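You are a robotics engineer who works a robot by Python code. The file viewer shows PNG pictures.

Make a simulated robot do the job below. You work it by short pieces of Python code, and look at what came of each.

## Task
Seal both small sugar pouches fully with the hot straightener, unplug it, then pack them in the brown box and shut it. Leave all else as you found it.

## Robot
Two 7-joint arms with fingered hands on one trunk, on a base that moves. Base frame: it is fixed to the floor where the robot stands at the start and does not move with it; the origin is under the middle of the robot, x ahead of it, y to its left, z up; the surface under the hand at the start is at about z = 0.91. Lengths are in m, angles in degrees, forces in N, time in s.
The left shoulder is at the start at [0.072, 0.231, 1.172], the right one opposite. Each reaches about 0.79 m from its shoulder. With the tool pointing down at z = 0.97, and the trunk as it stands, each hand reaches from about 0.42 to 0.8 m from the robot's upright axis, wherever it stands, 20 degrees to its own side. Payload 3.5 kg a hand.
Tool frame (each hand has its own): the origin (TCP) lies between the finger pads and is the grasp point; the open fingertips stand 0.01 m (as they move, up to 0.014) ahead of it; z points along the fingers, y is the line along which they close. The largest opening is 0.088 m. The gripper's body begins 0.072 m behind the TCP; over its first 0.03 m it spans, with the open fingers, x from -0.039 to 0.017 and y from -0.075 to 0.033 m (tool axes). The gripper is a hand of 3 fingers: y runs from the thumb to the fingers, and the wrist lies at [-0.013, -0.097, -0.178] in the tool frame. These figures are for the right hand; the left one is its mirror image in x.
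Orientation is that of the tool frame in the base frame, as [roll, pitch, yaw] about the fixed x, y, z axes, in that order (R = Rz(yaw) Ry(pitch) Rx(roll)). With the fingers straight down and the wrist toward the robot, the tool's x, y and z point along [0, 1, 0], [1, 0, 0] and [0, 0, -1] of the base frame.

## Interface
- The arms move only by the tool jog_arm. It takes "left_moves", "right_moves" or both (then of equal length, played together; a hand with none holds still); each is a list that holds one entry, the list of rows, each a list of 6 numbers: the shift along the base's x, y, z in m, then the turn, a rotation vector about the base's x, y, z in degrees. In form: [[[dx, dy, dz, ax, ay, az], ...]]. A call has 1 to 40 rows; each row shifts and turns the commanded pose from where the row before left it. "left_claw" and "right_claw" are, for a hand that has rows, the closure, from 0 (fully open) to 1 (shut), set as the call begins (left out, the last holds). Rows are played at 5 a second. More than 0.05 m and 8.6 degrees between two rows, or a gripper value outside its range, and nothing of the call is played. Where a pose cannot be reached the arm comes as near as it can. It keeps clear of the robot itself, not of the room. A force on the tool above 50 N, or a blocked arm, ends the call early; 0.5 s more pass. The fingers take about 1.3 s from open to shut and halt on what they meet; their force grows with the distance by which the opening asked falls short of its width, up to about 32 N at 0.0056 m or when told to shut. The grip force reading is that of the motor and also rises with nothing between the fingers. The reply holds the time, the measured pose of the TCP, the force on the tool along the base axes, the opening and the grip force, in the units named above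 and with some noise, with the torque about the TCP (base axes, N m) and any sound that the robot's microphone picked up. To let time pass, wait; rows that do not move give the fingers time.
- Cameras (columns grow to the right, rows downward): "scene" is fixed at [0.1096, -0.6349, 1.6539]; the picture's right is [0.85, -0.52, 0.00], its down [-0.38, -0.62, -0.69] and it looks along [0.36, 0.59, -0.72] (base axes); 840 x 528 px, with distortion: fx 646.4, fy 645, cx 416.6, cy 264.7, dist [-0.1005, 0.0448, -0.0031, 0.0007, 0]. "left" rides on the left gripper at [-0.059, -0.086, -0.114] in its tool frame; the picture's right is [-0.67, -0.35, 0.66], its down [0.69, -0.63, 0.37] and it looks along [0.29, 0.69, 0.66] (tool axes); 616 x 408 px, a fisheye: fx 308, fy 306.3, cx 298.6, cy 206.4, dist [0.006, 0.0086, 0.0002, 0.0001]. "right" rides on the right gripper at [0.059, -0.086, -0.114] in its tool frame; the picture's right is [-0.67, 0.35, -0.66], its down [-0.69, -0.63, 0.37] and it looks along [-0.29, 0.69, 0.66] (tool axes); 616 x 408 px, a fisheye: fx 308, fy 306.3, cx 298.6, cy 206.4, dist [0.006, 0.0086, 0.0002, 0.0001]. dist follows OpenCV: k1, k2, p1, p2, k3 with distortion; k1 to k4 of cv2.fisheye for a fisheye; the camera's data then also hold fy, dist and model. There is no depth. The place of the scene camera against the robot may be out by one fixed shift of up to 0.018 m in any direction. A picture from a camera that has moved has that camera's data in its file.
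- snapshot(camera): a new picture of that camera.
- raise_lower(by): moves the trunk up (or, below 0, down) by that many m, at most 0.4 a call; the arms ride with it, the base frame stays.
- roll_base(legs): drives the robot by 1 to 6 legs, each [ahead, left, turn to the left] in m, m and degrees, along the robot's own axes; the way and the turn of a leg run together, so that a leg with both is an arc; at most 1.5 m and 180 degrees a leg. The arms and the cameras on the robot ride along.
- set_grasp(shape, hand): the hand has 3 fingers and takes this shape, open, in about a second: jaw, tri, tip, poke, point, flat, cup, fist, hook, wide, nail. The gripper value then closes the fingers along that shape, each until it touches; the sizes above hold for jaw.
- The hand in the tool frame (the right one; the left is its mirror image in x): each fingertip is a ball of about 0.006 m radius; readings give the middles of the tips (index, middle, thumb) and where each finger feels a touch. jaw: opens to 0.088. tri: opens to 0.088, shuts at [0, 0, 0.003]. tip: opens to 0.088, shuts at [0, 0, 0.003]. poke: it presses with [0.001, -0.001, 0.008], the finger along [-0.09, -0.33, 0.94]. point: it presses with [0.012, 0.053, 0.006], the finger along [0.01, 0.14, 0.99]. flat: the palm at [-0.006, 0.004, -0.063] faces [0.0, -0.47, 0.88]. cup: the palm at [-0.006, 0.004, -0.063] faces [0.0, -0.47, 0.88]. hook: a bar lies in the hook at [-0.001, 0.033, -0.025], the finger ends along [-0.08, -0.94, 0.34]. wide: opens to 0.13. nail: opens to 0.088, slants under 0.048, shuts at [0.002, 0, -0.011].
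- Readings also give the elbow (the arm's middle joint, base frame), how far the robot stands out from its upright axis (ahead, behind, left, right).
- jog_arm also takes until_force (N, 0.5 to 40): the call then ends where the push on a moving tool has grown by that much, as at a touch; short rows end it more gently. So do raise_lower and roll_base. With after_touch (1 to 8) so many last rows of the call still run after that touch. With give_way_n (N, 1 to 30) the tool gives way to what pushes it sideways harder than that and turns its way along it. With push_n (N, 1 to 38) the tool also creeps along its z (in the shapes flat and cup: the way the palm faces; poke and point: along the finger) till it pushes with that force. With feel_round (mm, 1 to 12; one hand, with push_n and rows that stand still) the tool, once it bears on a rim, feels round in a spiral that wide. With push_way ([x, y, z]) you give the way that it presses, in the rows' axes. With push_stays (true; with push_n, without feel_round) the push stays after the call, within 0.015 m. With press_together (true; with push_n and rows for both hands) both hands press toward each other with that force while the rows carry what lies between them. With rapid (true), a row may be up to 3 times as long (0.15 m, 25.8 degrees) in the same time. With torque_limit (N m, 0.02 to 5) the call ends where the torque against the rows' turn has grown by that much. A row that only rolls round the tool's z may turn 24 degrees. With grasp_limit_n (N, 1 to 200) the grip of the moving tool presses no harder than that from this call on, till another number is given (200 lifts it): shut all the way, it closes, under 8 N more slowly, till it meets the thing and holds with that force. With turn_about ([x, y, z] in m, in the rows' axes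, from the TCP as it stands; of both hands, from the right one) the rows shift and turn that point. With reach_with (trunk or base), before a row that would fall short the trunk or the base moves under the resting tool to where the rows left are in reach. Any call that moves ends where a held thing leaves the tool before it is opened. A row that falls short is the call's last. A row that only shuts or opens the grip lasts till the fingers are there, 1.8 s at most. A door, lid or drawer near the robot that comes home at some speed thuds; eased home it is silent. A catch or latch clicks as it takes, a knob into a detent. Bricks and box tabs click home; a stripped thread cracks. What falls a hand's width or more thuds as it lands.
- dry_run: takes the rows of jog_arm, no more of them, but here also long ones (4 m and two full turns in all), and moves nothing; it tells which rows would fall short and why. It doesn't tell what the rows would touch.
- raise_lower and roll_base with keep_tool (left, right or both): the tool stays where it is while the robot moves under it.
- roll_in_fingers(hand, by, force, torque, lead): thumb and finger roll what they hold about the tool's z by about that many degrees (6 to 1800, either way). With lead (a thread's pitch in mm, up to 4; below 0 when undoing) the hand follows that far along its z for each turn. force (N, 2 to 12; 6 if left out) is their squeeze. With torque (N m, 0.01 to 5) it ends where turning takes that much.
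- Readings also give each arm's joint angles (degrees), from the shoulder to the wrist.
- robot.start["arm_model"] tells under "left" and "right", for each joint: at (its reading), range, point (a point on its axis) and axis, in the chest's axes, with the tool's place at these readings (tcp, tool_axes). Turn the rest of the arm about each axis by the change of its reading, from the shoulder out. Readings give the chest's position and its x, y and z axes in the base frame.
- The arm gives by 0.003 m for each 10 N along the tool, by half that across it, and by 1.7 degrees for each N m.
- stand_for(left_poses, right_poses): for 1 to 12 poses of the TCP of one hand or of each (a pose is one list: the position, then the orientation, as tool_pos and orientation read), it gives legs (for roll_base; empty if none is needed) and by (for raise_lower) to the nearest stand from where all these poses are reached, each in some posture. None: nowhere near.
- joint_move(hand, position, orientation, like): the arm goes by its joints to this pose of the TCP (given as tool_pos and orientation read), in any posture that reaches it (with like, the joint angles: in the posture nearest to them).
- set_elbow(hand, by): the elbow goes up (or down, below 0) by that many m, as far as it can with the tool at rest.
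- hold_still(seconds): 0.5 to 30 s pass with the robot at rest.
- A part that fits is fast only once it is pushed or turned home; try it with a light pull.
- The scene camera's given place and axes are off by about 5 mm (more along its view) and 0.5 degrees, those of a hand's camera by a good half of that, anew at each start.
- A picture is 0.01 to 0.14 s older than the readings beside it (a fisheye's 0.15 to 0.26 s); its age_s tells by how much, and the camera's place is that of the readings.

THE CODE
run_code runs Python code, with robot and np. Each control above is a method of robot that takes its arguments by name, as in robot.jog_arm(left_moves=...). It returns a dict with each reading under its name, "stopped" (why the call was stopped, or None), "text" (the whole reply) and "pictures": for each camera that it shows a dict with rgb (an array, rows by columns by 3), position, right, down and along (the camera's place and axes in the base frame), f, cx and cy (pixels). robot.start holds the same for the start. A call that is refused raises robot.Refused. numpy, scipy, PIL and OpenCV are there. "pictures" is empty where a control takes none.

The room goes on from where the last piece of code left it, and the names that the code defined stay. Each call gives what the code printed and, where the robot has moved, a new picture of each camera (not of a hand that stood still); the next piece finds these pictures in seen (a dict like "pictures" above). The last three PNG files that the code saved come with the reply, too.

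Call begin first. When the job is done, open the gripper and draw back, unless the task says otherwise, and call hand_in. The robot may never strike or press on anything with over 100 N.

Request:
begin()

```text
The code runs in /workdir/runs/start0.
clock: 0.0
left_tool_pos: [0.4634, -0.0688, 1.1348]
left_orientation: [-179.9, 0.0, 90.0]
left_wrist_force: [0.1, 0.4, 0.1]
left_torque: [0.01, 0.0, 0.01]
left_finger_gap: 0.0878
left_grip_force: 0.1
left_shape: jaw
left_fingertips: [[-0.0053, 0.0492, 0.0027], [0.0087, 0.0509, 0.003], [-0.0005, -0.0502, 0.0013]]
left_joint angles: [128.3, 33.7, -83.6, 97.3, 115.6, -99.9, 123.2]
left_elbow: [0.3301, 0.2313, 1.3334]
right_tool_pos: [0.3041, -0.471, 1.0032]
right_orientation: [-179.8, 0.0, 90.1]
right_wrist_force: [-0.4, 0.3, -0.2]
right_torque: [0.03, -0.01, 0.02]
right_finger_gap: 0.0874
right_grip_force: 0.0
right_shape: jaw
right_fingertips: [[0.005, 0.0489, 0.0021], [-0.0086, 0.0497, 0.0031], [0.0003, -0.0506, 0.0005]]
right_joint angles: [-57.4, 73.5, 66.4, 130.6, 104.0, -67.3, 33.7]
right_elbow: [-0.082, -0.5157, 1.1683]
trunk travel left (down, up): [-0.225, 0.23]
robot x, y, heading: [0.0019, -0.005, 0.0]
stands out: [0.527, 0.23, 0.304, 0.578]
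chest position: [0.0148, -0.0025, 1.1476]
chest axes: [[0.9899, 0.0003, -0.1416], [0.0, 1.0, 0.0018], [0.1416, -0.0018, 0.9899]]
at 0 s; pictures: scene, right, left
```

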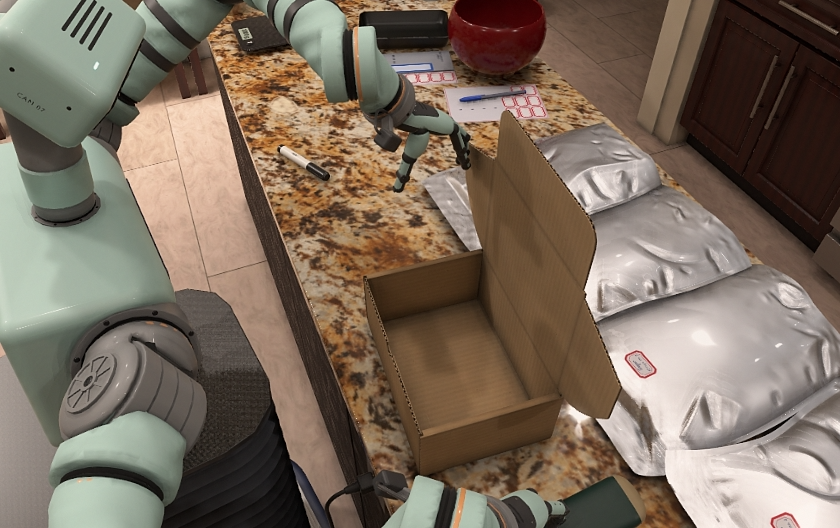

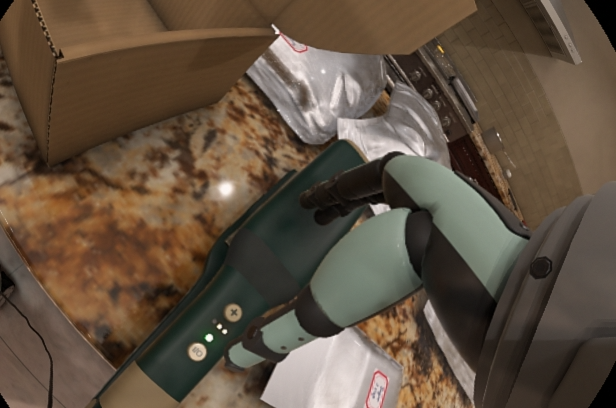

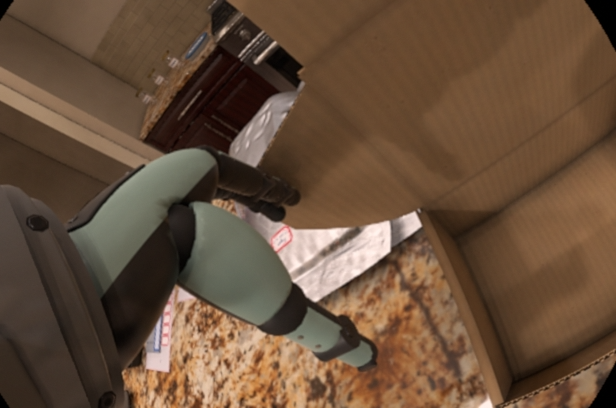

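```python
import numpy as np, cv2, os
from PIL import Image
s=robot.start
print(s.keys())
for k,v in s['pictures'].items():
    print(k,{a:(b if a!='rgb' else b.shape) for a,b in v.items()})
print(s['arm_model'])
print(s['text'])
def save(p,name,scale=2,crop=None):
    im=Image.fromarray(p['rgb'] if isinstance(p,dict) else p)
    if crop: im=im.crop(crop)
    im=im.resize((int(im.width*scale),int(im.height*scale)),Image.LANCZOS)
    im.save(name)
save(s['pictures']['scene'],'a.png',2)
save(s['pictures']['right'],'b.png',2.5)
print(os.getcwd())
```

```text
dict_keys(['stopped', 'text', 'clock', 'left_tool_pos', 'left_orientation', 'left_wrist_force', 'left_torque', 'left_finger_gap', 'left_grip_force', 'left_shape', 'left_fingertips', 'left_joint angles', 'left_elbow', 'right_tool_pos', 'right_orientation', 'right_wrist_force', 'right_torque', 'right_finger_gap', 'right_grip_force', 'right_shape', 'right_fingertips', 'right_joint angles', 'right_elbow', 'trunk travel left (down, up)', 'robot x, y, heading', 'stands out', 'chest position', 'chest axes', 'pictures', 'arm_model'])
scene {'position': array([ 0.1096, -0.6349,  1.6539]), 'right': array([ 0.8541, -0.5202,  0.    ]), 'down': array([-0.3761, -0.6175, -0.6908]), 'along': array([ 0.3593,  0.59  , -0.723 ]), 'f': 646.4, 'cx': 416.6, 'cy': 264.7, 'fy': 645.0, 'dist': array([-0.1005,  0.0448, -0.0031,  0.0007,  0.    ]), 'model': 'radial', 'age_s': 0.09, 'rgb': (528, 840, 3)}
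right {'position': array([ 0.2186, -0.4121,  1.1175]), 'right': array([ 0.3498, -0.6693,  0.6555]), 'down': array([-0.6292, -0.6863, -0.365 ]), 'along': array([ 0.6941, -0.2848, -0.6612]), 'f': 308.0, 'cx': 298.6, 'cy': 206.4, 'fy': 306.3, 'dist': array([0.006 , 0.0086, 0.0002, 0.0001]), 'model': 'fisheye', 'age_s': 0.197, 'rgb': (408, 616, 3)}
left {'position': array([ 0.3776, -0.1253,  1.2485]), 'right': array([-0.35  , -0.6685, -0.6562]), 'down': array([-0.6296,  0.6866, -0.3635]), 'along': array([ 0.6935,  0.2859, -0.6613]), 'f': 308.0, 'cx': 298.6, 'cy': 206.4, 'fy': 306.3, 'dist': array([0.006 , 0.0086, 0.0002, 0.0001]), 'model': 'fisheye', 'age_s': 0.187, 'rgb': (408, 616, 3)}
{'left': {'at': [128.31, 33.68, -83.64, 97.3, 115.65, -99.93, 123.18], 'range': [[-66.0, 170.0], [-23.0, 147.0], [-147.0, 147.0], [2.0, 144.0], [-164.0, 164.0], [-164.0, 164.0], [-172.0, 172.0]], 'point': [[0.0377, 0.1751, 0.0006], [0.0533, 0.233, 0.0314], [0.1212, 0.2417, 0.0904], [0.2839, 0.2336, 0.2272], [0.3111, 0.142, 0.2355], [0.322, -0.0509, 0.2138], [0.361, -0.051, 0.175]], 'axis': [[0.0003, -0.9559, -0.2938], [-0.6214, -0.2304, 0.7488], [-0.7511, -0.0966, -0.653], [0.6423, 0.1217, -0.7568], [-0.0559, 0.9921, 0.1121], [-0.8654, 0.4738, -0.163], [-0.7095, 0.0023, 0.7047]], 'slides': [False, False, False, False, False, False, False], 'tcp': [0.4432, -0.0641, 0.0516], 'tool_axes': [[0.0004, 1.0, -0.0028], [0.9898, 0.0, 0.1425], [0.1425, -0.0028, -0.9898]]}, 'right': {'at': [-57.39, 73.54, 66.35, 130.58, 103.96, -67.26, 33.66], 'range': [[-66.0, 170.0], [-23.0, 147.0], [-147.0, 147.0], [2.0, 144.0], [-164.0, 164.0], [-164.0, 164.0], [-172.0, 172.0]], 'point': [[0.0376, -0.1709, 0.0013], [0.0208, -0.2356, 0.0101], [-0.0214, -0.3154, 0.0067], [-0.095, -0.515, 0.0049], [-0.0017, -0.5227, 0.026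], [0.184, -0.4793, 0.0637], [0.223, -0.4795, 0.0249]], 'axis': [[-0.0008, -0.9548, 0.2973], [-0.5404, 0.2505, 0.8033], [-0.4669, -0.8835, -0.0385], [-0.2142, 0.0707, 0.9742], [0.9554, 0.2229, 0.1939], [0.6936, -0.7203, -0.0096], [0.7089, -0.0024, -0.7053]], 'slides': [False, False, False, False, False, False, False], 'tcp': [0.3051, -0.4672, -0.0987], 'tool_axes': [[-0.0007, 1.0, -0.0041], [0.9899, 0.0012, 0.1417], [0.1417, -0.0039, -0.9899]]}}
clock: 0.0
left_tool_pos: [0.4634, -0.0688, 1.1348]
left_orientation: [-179.9, 0.0, 90.0]
left_wrist_force: [0.1, 0.4, 0.1]
left_torque: [0.01, 0.0, 0.01]
left_finger_gap: 0.0878
left_grip_force: 0.1
left_shape: jaw
left_fingertips: [[-0.0053, 0.0492, 0.0027], [0.0087, 0.0509, 0.003], [-0.0005, -0.0502, 0.0013]]
left_joint angles: [128.3, 33.7, -83.6, 97.3, 115.6, -99.9, 123.2]
left_elbow: [0.3301, 0.2313, 1.3334]
right_tool_pos: [0.3041, -0.471, 1.0032]
right_orientation: [-179.8, 0.0, 90.1]
right_wrist_force: [-0.4, 0.3, -0.2]
right_torque: [0.03, -0.01, 0.02]
right_finger_gap: 0.0874
right_grip_force: 0.0
right_shape: jaw
right_fingertips: [[0.005, 0.0489, 0.0021], [-0.0086, 0.0497, 0.0031], [0.0003, -0.0506, 0.0005]]
right_joint angles: [-57.4, 73.5, 66.4, 130.6, 104.0, -67.3, 33.7]
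right_elbow: [-0.082, -0.5157, 1.1683]
trunk travel left (down, up): [-0.225, 0.23]
robot x, y, heading: [0.0019, -0.005, 0.0]
stands out: [0.527, 0.23, 0.304, 0.578]
chest position: [0.0148, -0.0025, 1.1476]
chest axes: [[0.9899, 0.0003, -0.1416], [0.0, 1.0, 0.0018], [0.1416, -0.0018, 0.9899]]
/workdir/runs/start0
at 0 s; pictures: a.png, b.png
```

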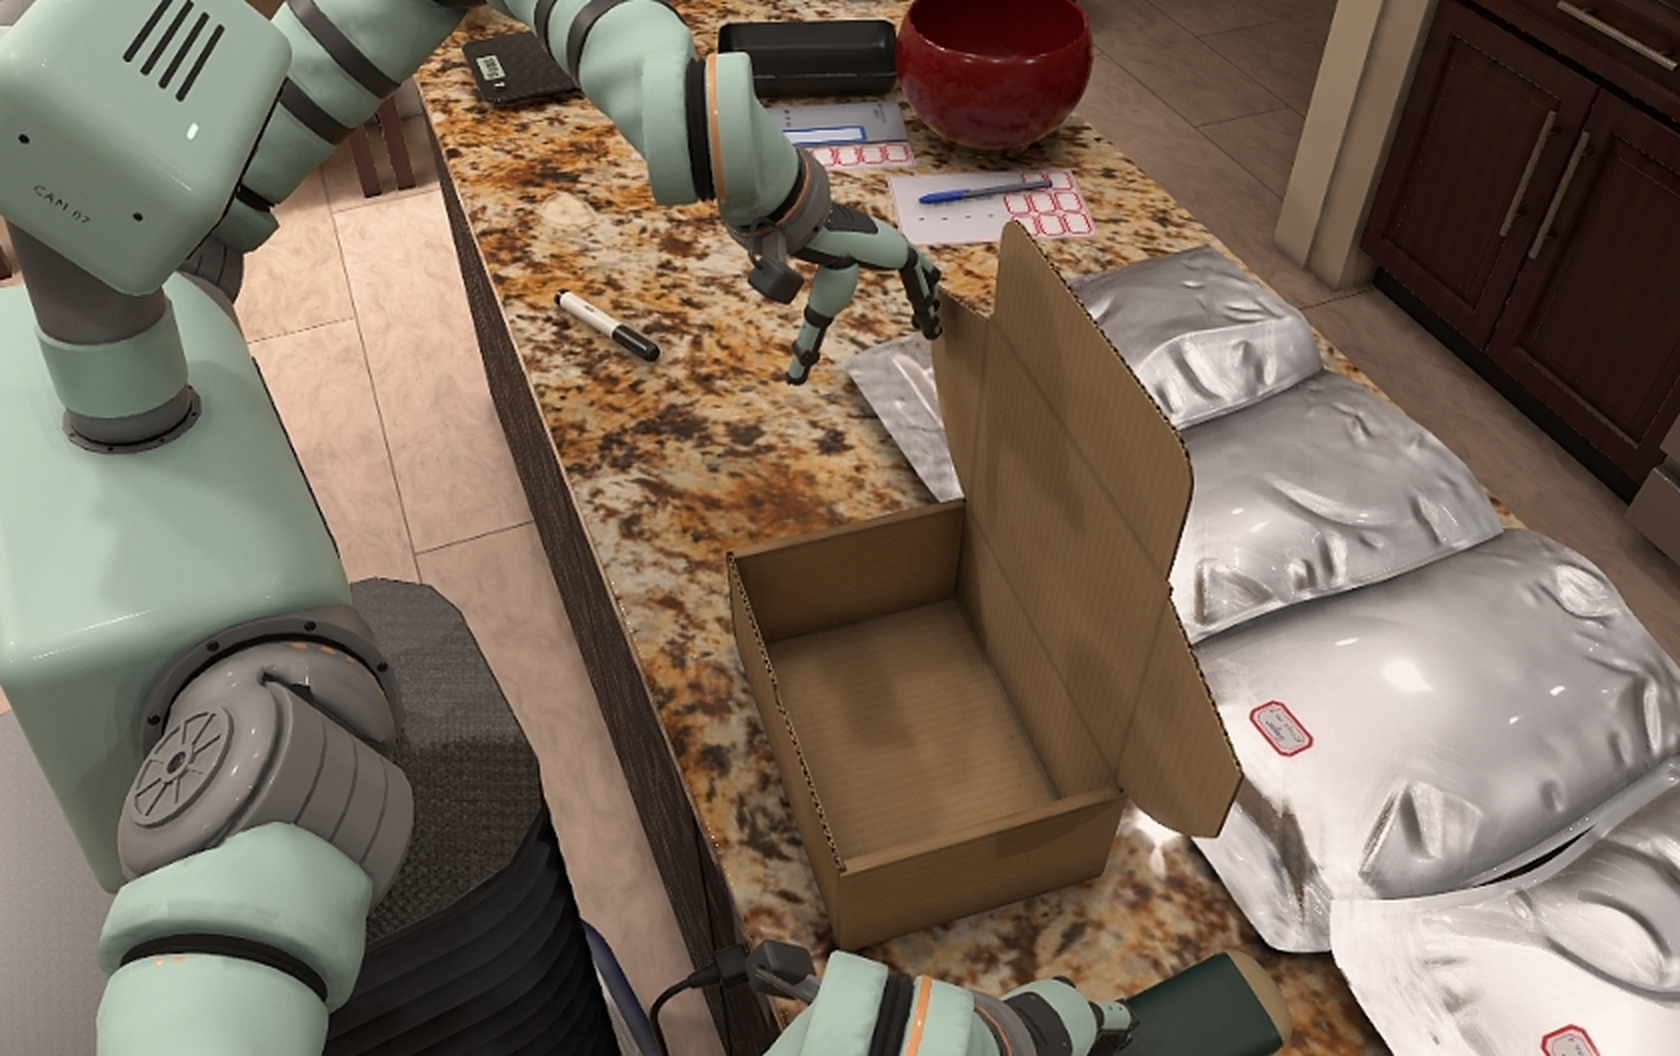

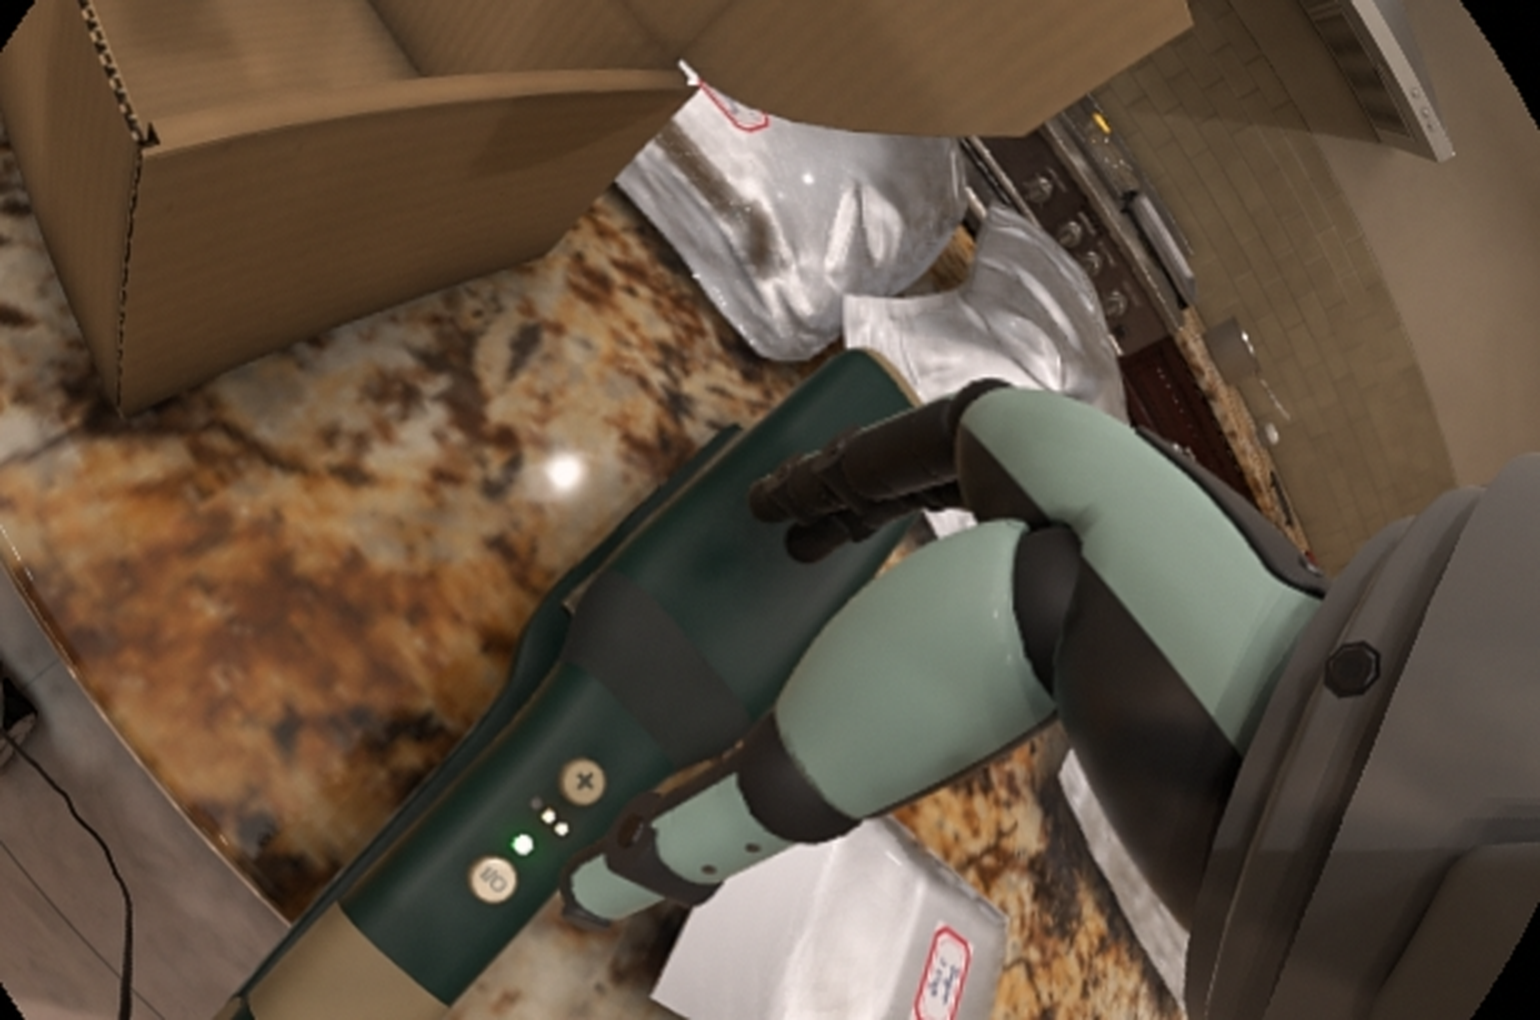

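```python
from scipy.spatial.transform import Rotation as Rot
import pickle
np.set_printoptions(precision=4,suppress=True,linewidth=150)
def cam_R(p): return np.array([p['right'],p['down'],p['along']]).T
def Kmat(p): return np.array([[p['f'],0,p['cx']],[0,p.get('fy',p['f']),p['cy']],[0,0,1.]])
def ray(p,u,v):
    if p['model']=='fisheye':
        x=(u-p['cx'])/p['f'];y=(v-p['cy'])/p['fy'];td=np.hypot(x,y);k=p['dist'];t=td
        for _ in range(20):
            t=td/(1+k[0]*t**2+k[1]*t**4+k[2]*t**6+k[3]*t**8)
        d=np.array([np.sin(t)*x/max(td,1e-9),np.sin(t)*y/max(td,1e-9),np.cos(t)])
    else:
        q=cv2.undistortPoints(np.array([[[u,v]]],float),Kmat(p),np.array(p['dist'])).ravel()
        d=np.array([q[0],q[1],1.])
    d=cam_R(p)@d
    return d/np.linalg.norm(d)
def proj(p,X):
    X=np.asarray(X,float);sh=X.shape[:-1]
    c=(X.reshape(-1,3)-p['position'])@cam_R(p)
    k=p['dist']
    if p['model']=='fisheye':
        r=np.hypot(c[:,0],c[:,1]);t=np.arctan2(r,c[:,2])
        td=t*(1+k[0]*t**2+k[1]*t**4+k[2]*t**6+k[3]*t**8)
        x=td*c[:,0]/np.maximum(r,1e-9);y=td*c[:,1]/np.maximum(r,1e-9)
    else:
        z=np.maximum(c[:,2],1e-6);a=c[:,0]/z;b=c[:,1]/z;r2=a*a+b*b
        g=1+k[0]*r2+k[1]*r2**2+k[4]*r2**3
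        x=a*g+2*k[2]*a*b+k[3]*(r2+2*a*a);y=b*g+k[2]*(r2+2*b*b)+2*k[3]*a*b
    return np.stack([x*p['f']+p['cx'],y*p['fy']+p['cy']],-1).reshape(sh+(2,))
def onz(p,u,v,z):
    d=ray(p,u,v);return p['position']+d*(z-p['position'][2])/d[2]
def tri(*obs):
    A=np.zeros((3,3));b=np.zeros(3)
    for p,u,v in obs:
        d=ray(p,u,v);M=np.eye(3)-np.outer(d,d);A+=M;b+=M@p['position']
    X=np.linalg.solve(A,b)
    return X,[np.round(proj(p,X)-[u,v],1).tolist() for p,u,v in obs]
def ortho(p,z,xr,yr,name,ppm=2000,grid=0.05):
    # up = +x , left = +y
    H=int((xr[1]-xr[0])*ppm);W=int((yr[1]-yr[0])*ppm)
    xs=xr[1]-np.arange(H)/ppm;ys=yr[1]-np.arange(W)/ppm
    X=np.stack([np.repeat(xs[:,None],W,1),np.repeat(ys[None],H,0),np.full((H,W),z)],-1)
    uv=proj(p,X).astype(np.float32)
    im=cv2.remap(np.ascontiguousarray(p['rgb']),uv[...,0],uv[...,1],cv2.INTER_CUBIC)
    if grid:
        ov=im.copy()
        for x in np.arange(np.ceil(xr[0]/grid)*grid,xr[1],grid):
            r=int((xr[1]-x)*ppm);cv2.line(ov,(0,r),(W,r),(0,255,255),1);cv2.putText(im,'%.2f'%x,(2,r-2),0,0.5,(0,255,255),1);cv2.putText(ov,'%.2f'%x,(2,r-2),0,0.5,(0,255,255),1)
        for y in np.arange(np.ceil(yr[0]/grid)*grid,yr[1],grid):
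            c=int((yr[1]-y)*ppm);cv2.line(ov,(c,0),(c,H),(0,255,255),1);cv2.putText(im,'%.2f'%y,(c+2,14),0,0.5,(0,255,255),1);cv2.putText(ov,'%.2f'%y,(c+2,14),0,0.5,(0,255,255),1)
        im=cv2.addWeighted(im,0.6,ov,0.4,0)
    if name: Image.fromarray(im).save(name)
    return im
def zoom(p,name,crop=None,scale=3,step=20,pts=None):
    rgb=p['rgb'];crop=crop or (0,0,rgb.shape[1],rgb.shape[0])
    im=np.array(Image.fromarray(rgb).crop(crop).resize((int((crop[2]-crop[0])*scale),int((crop[3]-crop[1])*scale)),Image.BICUBIC))
    if step:
        for u in range((crop[0]//step+1)*step,crop[2],step):
            c=int((u+.5-crop[0])*scale);cv2.line(im,(c,0),(c,8),(0,255,255),1);cv2.putText(im,str(u),(c-12,20),0,0.4,(0,255,255),1)
        for v in range((crop[1]//step+1)*step,crop[3],step):
            c=int((v+.5-crop[1])*scale);cv2.line(im,(0,c),(8,c),(0,255,255),1);cv2.putText(im,str(v),(10,c+4),0,0.4,(0,255,255),1)
    if pts is not None:
        for X in pts:
            u,v=proj(p,np.array(X));cv2.circle(im,(int((u+.5-crop[0])*scale),int((v+.5-crop[1])*scale)),3,(255,0,255),-1)
    if name: Image.fromarray(im).save(name)
    return im
ST=dict(robot.start)
def upd(r):
    ST.update({k:v for k,v in r.items() if k!='pictures'});return r
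def pose(h): return np.array(ST[h+'_tool_pos']),Rot.from_euler('xyz',ST[h+'_orientation'],degrees=True)
def brief(r,h=None):
    upd(r)
    print('t',r.get('clock'),'stopped:',r['stopped'])
    for k in ([h] if h else ['left','right']):
        print(' ',k,r[k+'_tool_pos'],r[k+'_orientation'],'F',r[k+'_wrist_force'],'T',r[k+'_torque'],'gap',r[k+'_finger_gap'],'grip',r[k+'_grip_force'],'q',r[k+'_joint angles'],'elb',r[k+'_elbow'])
    known=('clock','left_','right_','trunk travel','robot x','stands out','chest ')
    for l in r['text'].split('\n'):
        if not l.startswith(known) or 'touch' in l or 'mean' in l: print('   |',l)
    return r
def rows_to(h,P,R=None,step=0.03,astep=6,n=None):
    p0,R0=pose(h);P=p0 if P is None else np.array(P,float)
    rv=np.zeros(3) if R is None else (R*R0.inv()).as_rotvec(degrees=True)
    n=n or int(max(1,np.ceil(np.linalg.norm(P-p0)/step),np.ceil(np.linalg.norm(rv)/astep)))
    return [list(map(float,np.r_[(P-p0)/n,rv/n]))]*n
def jog(h,rows,claw=None,quiet=False,**kw):
    a={h+'_moves':[[list(map(float,x)) for x in rows]]}
    if claw is not None: a[h+'_claw']=claw
    r=robot.jog_arm(**a,**kw)
    if quiet: upd(r)
    else: brief(r,h)
    return r
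def go(h,P,R=None,step=0.03,astep=6,**kw): return jog(h,rows_to(h,P,R,step,astep),**kw)
def dry(h,P,R=None):
    r=robot.dry_run(**{h+'_moves':[rows_to(h,P,R)]});print(r['text']);return r
def E(*a): return Rot.from_euler('xyz',a,degrees=True)
def eul(R): return R.as_euler('xyz',degrees=True).tolist()
PIC={'s0':robot.start['pictures']['scene'],'r0':robot.start['pictures']['right'],'l0':robot.start['pictures']['left']}
def snap(c,key=None):
    r=robot.snapshot(camera=c);p=r['pictures'][c]
    if key: PIC[key]=p
    return p
r=jog('right',[[0,0,0.04,0,0,0]]*5)
print(r['text'])
PIC['r1']=snap('right')
ortho(PIC['s0'],0.91,(0.1,1.0),(-0.6,0.7),'a.png',ppm=1000,grid=0.1)
```

```text
t 2.1 stopped: None
  right [0.3051, -0.47, 1.206] [-179.7, -0.1, 90.1] F [0.3, 0.4, 0.4] T [0.0, -0.03, 0.02] gap 0.0878 grip 0.1 q [-47.8, 88.2, 97.1, 112.0, 141.1, -112.1, 52.5] elb [-0.0043, -0.5338, 1.2045]
   | right joints allow a turn about the tool's z of: [60.0, -40.0]
clock: 2.1
left_tool_pos: [0.4638, -0.0688, 1.1346]
left_orientation: [-179.9, -0.1, 90.0]
left_wrist_force: [0.7, -0.1, 0.5]
left_torque: [-0.04, 0.03, 0.0]
left_finger_gap: 0.0878
left_grip_force: 0.1
left_shape: jaw
left_fingertips: [[-0.0053, 0.0492, 0.0027], [0.0087, 0.0509, 0.003], [-0.0005, -0.0502, 0.0013]]
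left_joint angles: [128.3, 33.7, -83.6, 97.2, 115.8, -100.0, 123.1]
left_elbow: [0.3301, 0.2313, 1.3334]
right_tool_pos: [0.3051, -0.47, 1.206]
right_orientation: [-179.7, -0.1, 90.1]
right_wrist_force: [0.3, 0.4, 0.4]
right_torque: [0.0, -0.03, 0.02]
right_finger_gap: 0.0878
right_grip_force: 0.1
right_shape: jaw
right_fingertips: [[0.005, 0.0489, 0.0021], [-0.0086, 0.0497, 0.0031], [0.0003, -0.0506, 0.0005]]
right_joint angles: [-47.8, 88.2, 97.1, 112.0, 141.1, -112.1, 52.5]
right_elbow: [-0.0043, -0.5338, 1.2045]
right joints allow a turn about the tool's z of: [60.0, -40.0]
trunk travel left (down, up): [-0.225, 0.23]
robot x, y, heading: [0.0019, -0.005, 0.0]
stands out: [0.527, 0.23, 0.304, 0.601]
chest position: [0.0152, -0.0025, 1.1474]
chest axes: [[0.9898, 0.0003, -0.1421], [0.0, 1.0, 0.0018], [0.1421, -0.0018, 0.9898]]
at 2 s; pictures: scene, right, a.png
```

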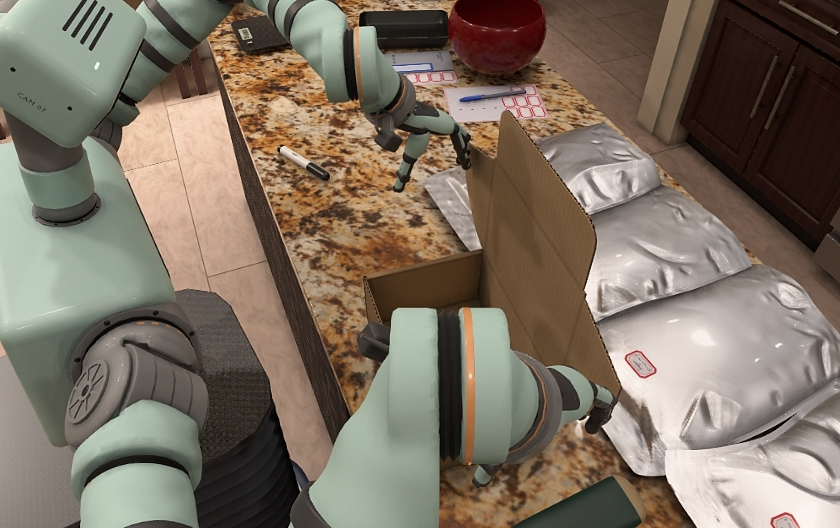

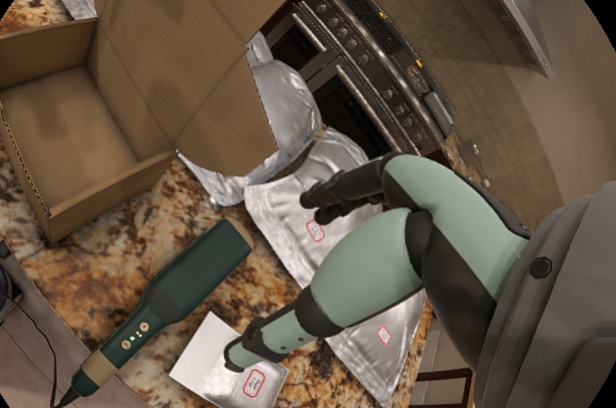

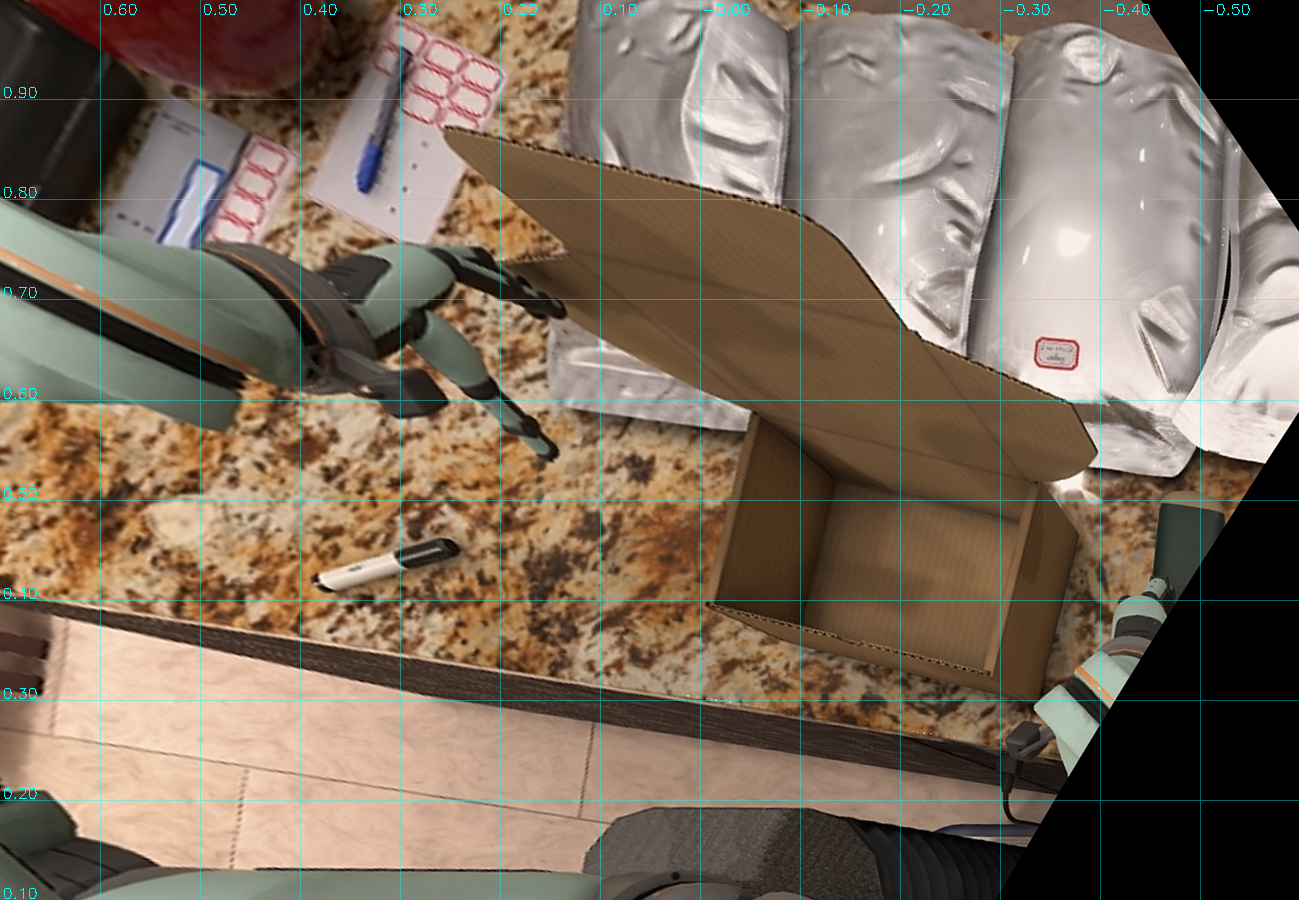

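```python
ortho(PIC['r1'],0.91,(0.0,0.8),(-1.0,-0.1),'a.png',ppm=1300,grid=0.1)
dry('right',[0.25,-0.72,1.2],E(180,0,70))
r=go('right',[0.25,-0.72,1.2],E(180,0,70))
PIC['r2']=snap('right')
ortho(PIC['r2'],0.91,(0.0,0.8),(-1.2,-0.3),'b.png',ppm=1300,grid=0.1)
```

```text
every row is in reach
right fingertips at the last pose, as now bent (base frame): [[0.296, -0.732, 1.197], [0.292, -0.746, 1.196], [0.201, -0.703, 1.198]]
t 4.5 stopped: None
  right [0.2496, -0.7208, 1.1966] [179.9, 0.2, 70.0] F [-0.3, -1.0, 0.0] T [-0.03, 0.0, 0.0] gap 0.0878 grip 0.0 q [-40.7, 88.6, 90.6, 66.6, 125.4, -118.4, 25.5] elb [0.0007, -0.5357, 1.1928]
   | right joints allow a turn about the tool's z of: [100.0, -40.0]
at 4 s; pictures: scene, right, a.png, b.png
```

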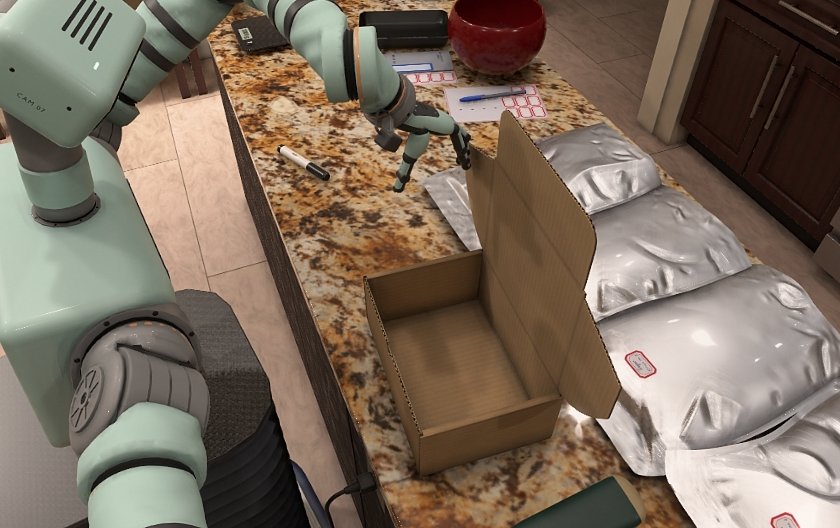

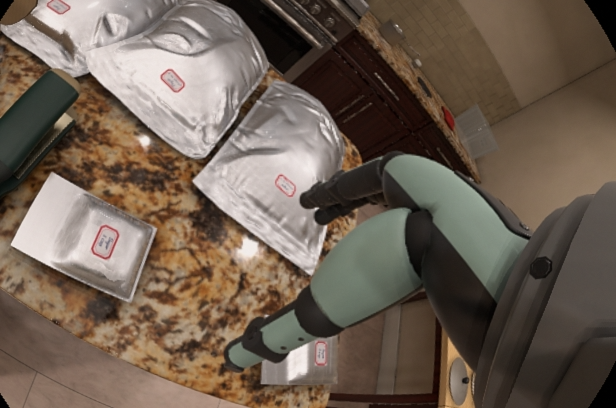

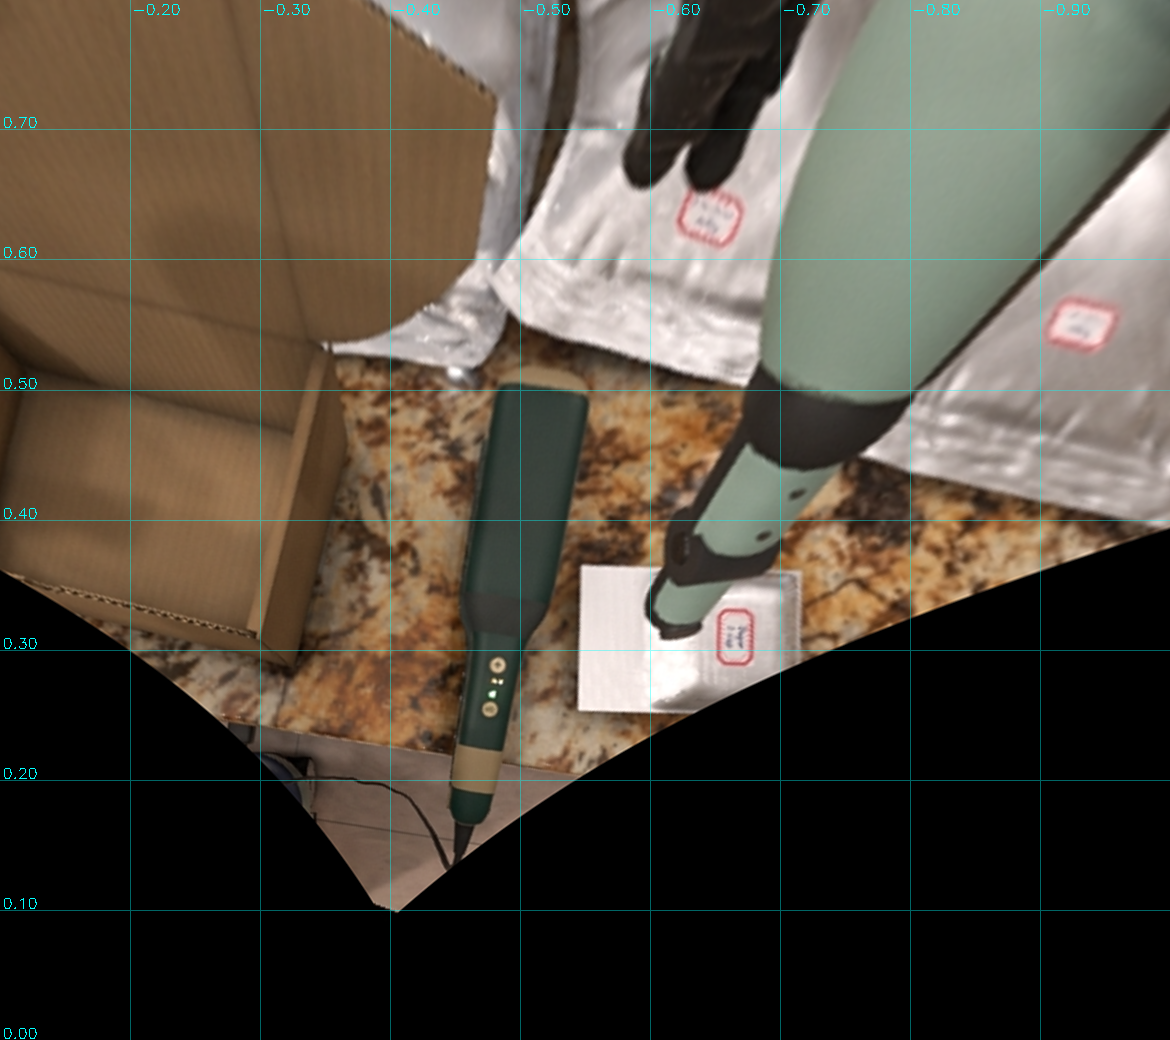

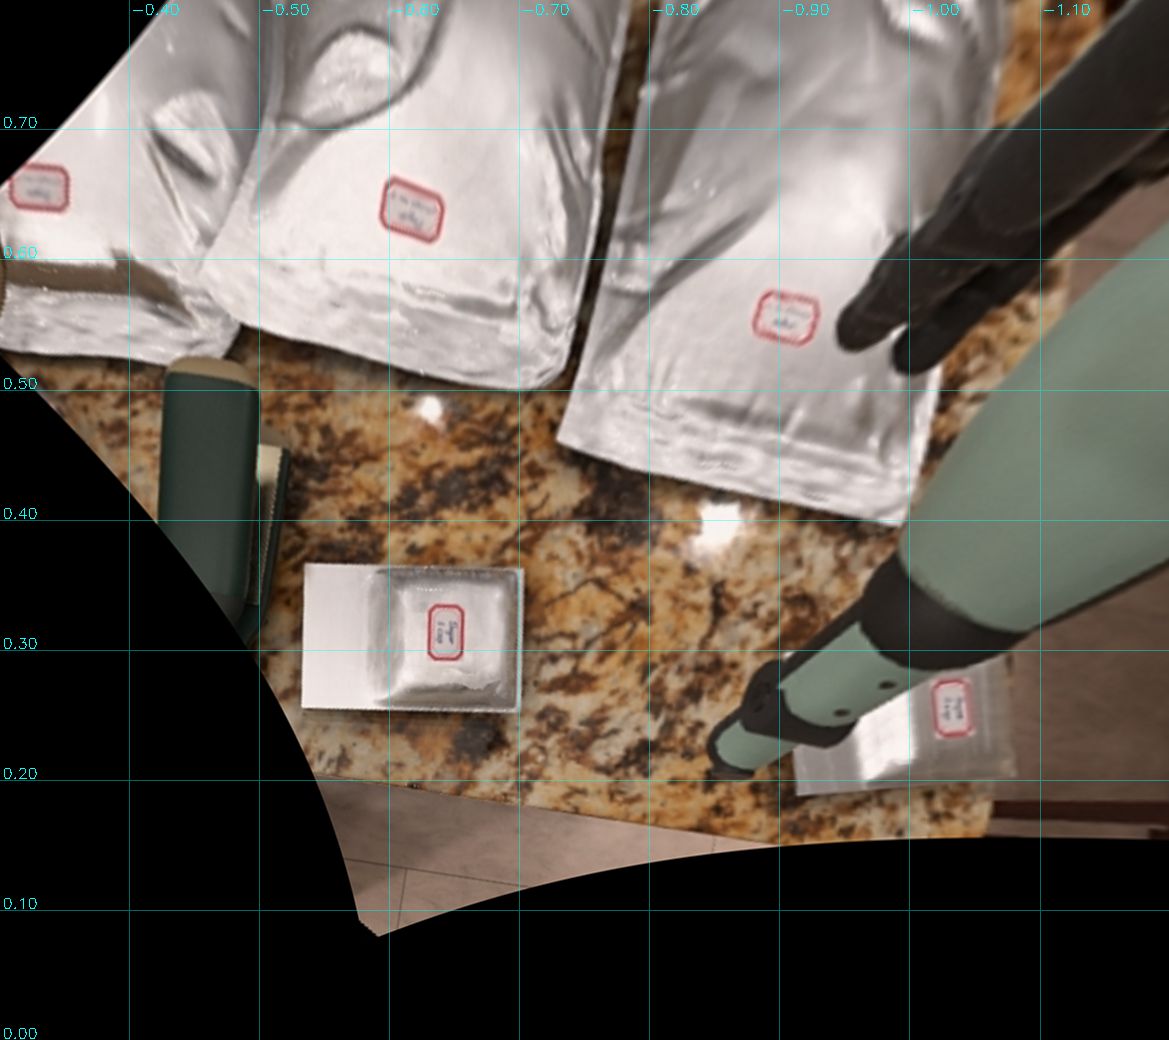

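```python
zoom(PIC['r2'],'a.png',(0,40,380,408),3)
for P,R in [([0.05,-0.72,1.1],E(180,0,110)),([0.0,-0.72,1.1],E(180,0,130)),([0.05,-0.72,1.1],E(180,0,130)),([0.05,-0.75,1.05],E(180,0,90))]:
    print(P,eul(R));dry('right',P,R)
```

```text
[0.05, -0.72, 1.1] [-179.99999999999997, 0.0, 110.0]
right hand would fall short: row 8 (row 8: joint 5 at its end (1 is at the shoulder); short by 0.009 m and 2.0 degrees; another posture of the arm reaches the last pose; with reach_with the robot looks for a place from which the rows are in reach)
right fingertips at the last pose, as now bent (base frame): [[0.093, -0.698, 1.101], [0.099, -0.711, 1.1], [0.002, -0.736, 1.101]]
[0.0, -0.72, 1.1] [180.0, 0.0, 130.0]
right hand would fall short: row 8, 9, 10, 11 (row 8: joint 5 at its end (1 is at the shoulder); short by 0.024 m and 6.0 degrees; another posture of the arm reaches the last pose; with reach_with the robot looks for a place from which the rows are in reach)
right fingertips at the last pose, as now bent (base frame): [[0.033, -0.684, 1.101], [0.043, -0.694, 1.1], [-0.04, -0.751, 1.101]]
[0.05, -0.72, 1.1] [180.0, 0.0, 130.0]
right hand would fall short: row 8, 9, 10, 11 (row 8: joint 5 at its end (1 is at the shoulder); short by 0.01 m and 3.0 degrees; another posture of the arm reaches the last pose; with reach_with the robot looks for a place from which the rows are in reach)
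right fingertips at the last pose, as now bent (base frame): [[0.084, -0.684, 1.101], [0.093, -0.694, 1.1], [0.011, -0.751, 1.101]]
[0.05, -0.75, 1.05] [180.0, 0.0, 90.0]
every row is in reach
right fingertips at the last pose, as now bent (base frame): [[0.098, -0.744, 1.051], [0.099, -0.758, 1.05], [-0.001, -0.749, 1.051]]
at 4 s; pictures: scene, a.png
```

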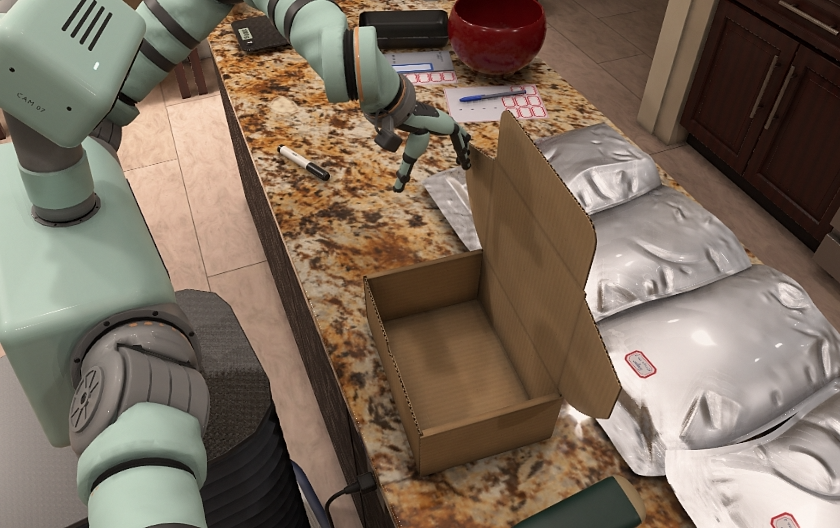

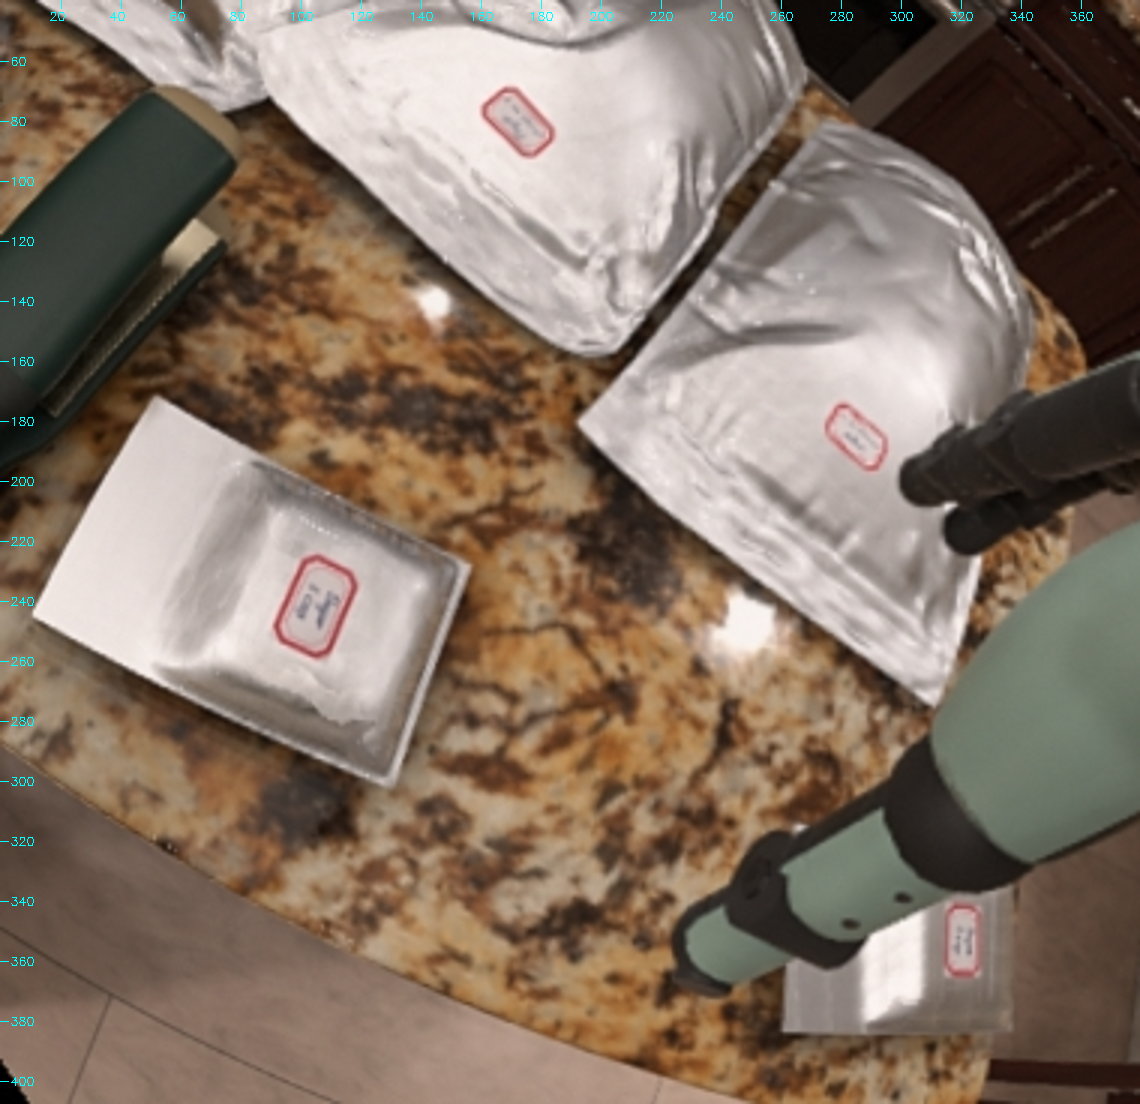

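```python
r=go('right',[0.05,-0.75,1.1],E(180,0,100))
PIC['r3']=snap('right')
zoom(PIC['r3'],'a.png',None,2.5)
```

```text
t 6.6 stopped: None
  right [0.0497, -0.7493, 1.1015] [179.7, 0.3, 100.2] F [-0.1, 1.1, -0.1] T [0.0, 0.03, 0.0] gap 0.0878 grip 0.0 q [-47.3, 72.7, 98.9, 48.8, 153.7, -147.9, -10.0] elb [-0.0754, -0.5176, 1.1513]
   | right joints allow a turn about the tool's z of: [150.0, 0.0]
at 7 s; pictures: scene, right, a.png
```

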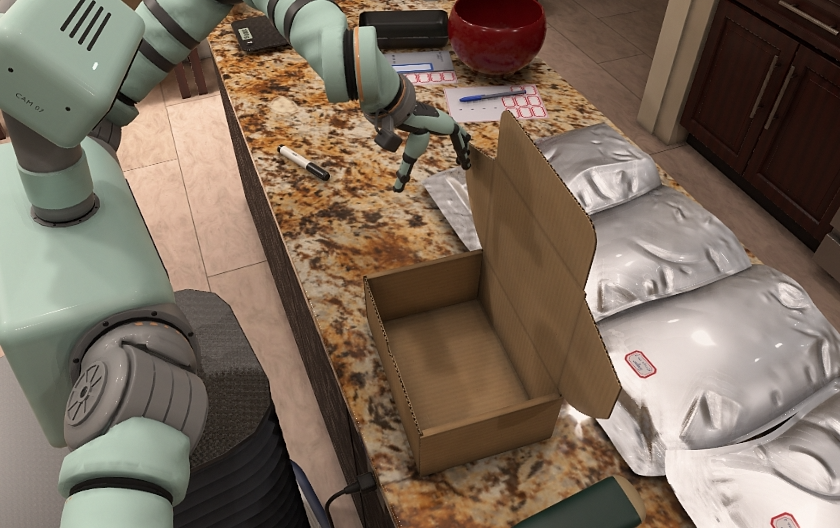

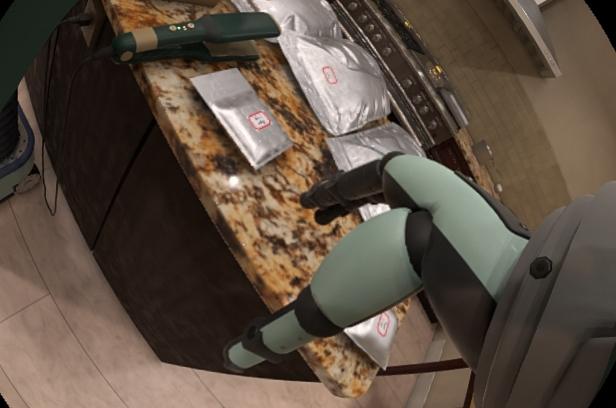

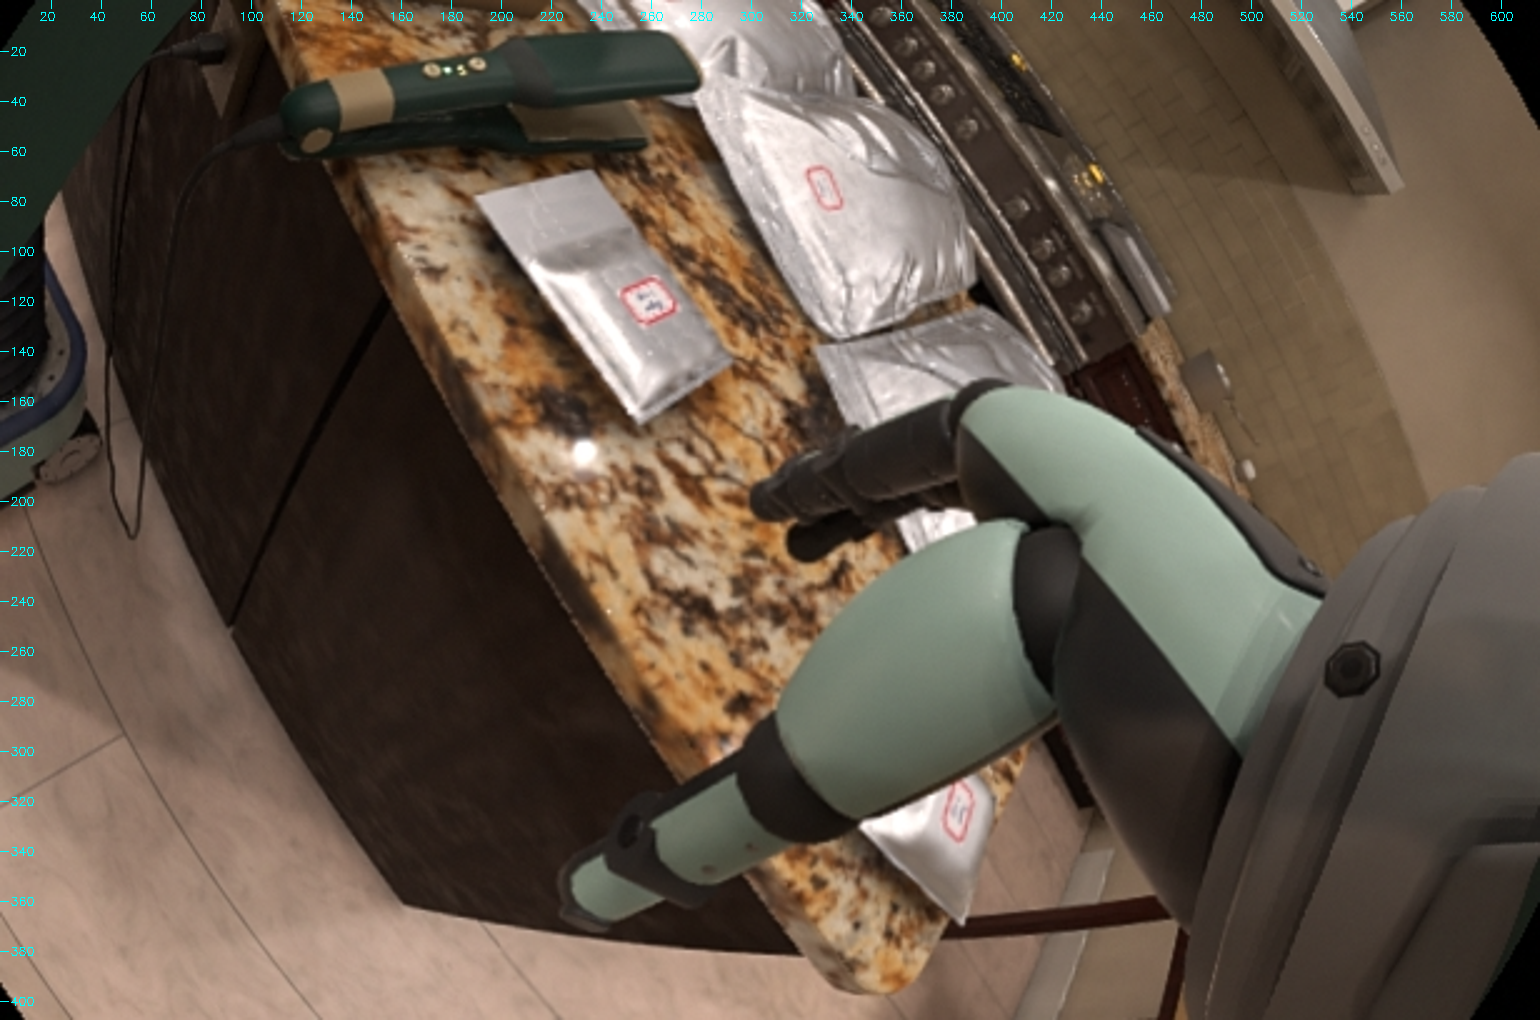

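```python
r=jog('left',[[-0.025,0.01,0,0,0,0]]*2+[[-0.02,0.02,0.04,0,0,0]]*3)
PIC['l1']=snap('left')
r=go('right',[0.0,-0.78,1.15],E(180,0,20),astep=8)
PIC['r4']=snap('right')
r=go('right',[-0.05,-0.78,1.15],E(180,0,-45),astep=8)
PIC['r5']=snap('right')
save(PIC['r4'],'a.png',1.5)
```

```text
t 8.8 stopped: None
  left [0.3511, 0.0133, 1.2557] [-179.9, -0.1, 90.0] F [1.0, -0.3, 0.2] T [0.02, 0.0, 0.02] gap 0.0877 grip 0.1 q [146.8, 53.9, -79.5, 111.9, 142.6, -110.1, 125.8] elb [0.237, 0.3153, 1.4092]
   | left joints allow a turn about the tool's z of: [110.0, -40.0]
t 11.4 stopped: None
  right [0.0013, -0.781, 1.1505] [-180.0, 0.0, 19.8] F [0.1, -0.3, 0.2] T [-0.01, 0.03, -0.01] gap 0.0878 grip 0.0 q [-50.1, 63.2, 107.7, 76.8, 102.3, -124.4, 48.4] elb [-0.1157, -0.4975, 1.1295]
   | right joints allow a turn about the tool's z of: [70.0, -60.0]
t 13.6 stopped: None
  right [-0.0518, -0.7808, 1.1488] [-179.9, -0.2, -45.0] F [0.9, 0.9, -0.5] T [-0.03, -0.01, 0.01] gap 0.0878 grip 0.1 q [-60.9, 65.9, 99.2, 77.1, 101.7, -149.6, 124.8] elb [-0.1165, -0.4948, 1.1692]
   | right joints allow a turn about the tool's z of: [10.0, -120.0]
at 14 s; pictures: scene, right, left, a.png
```

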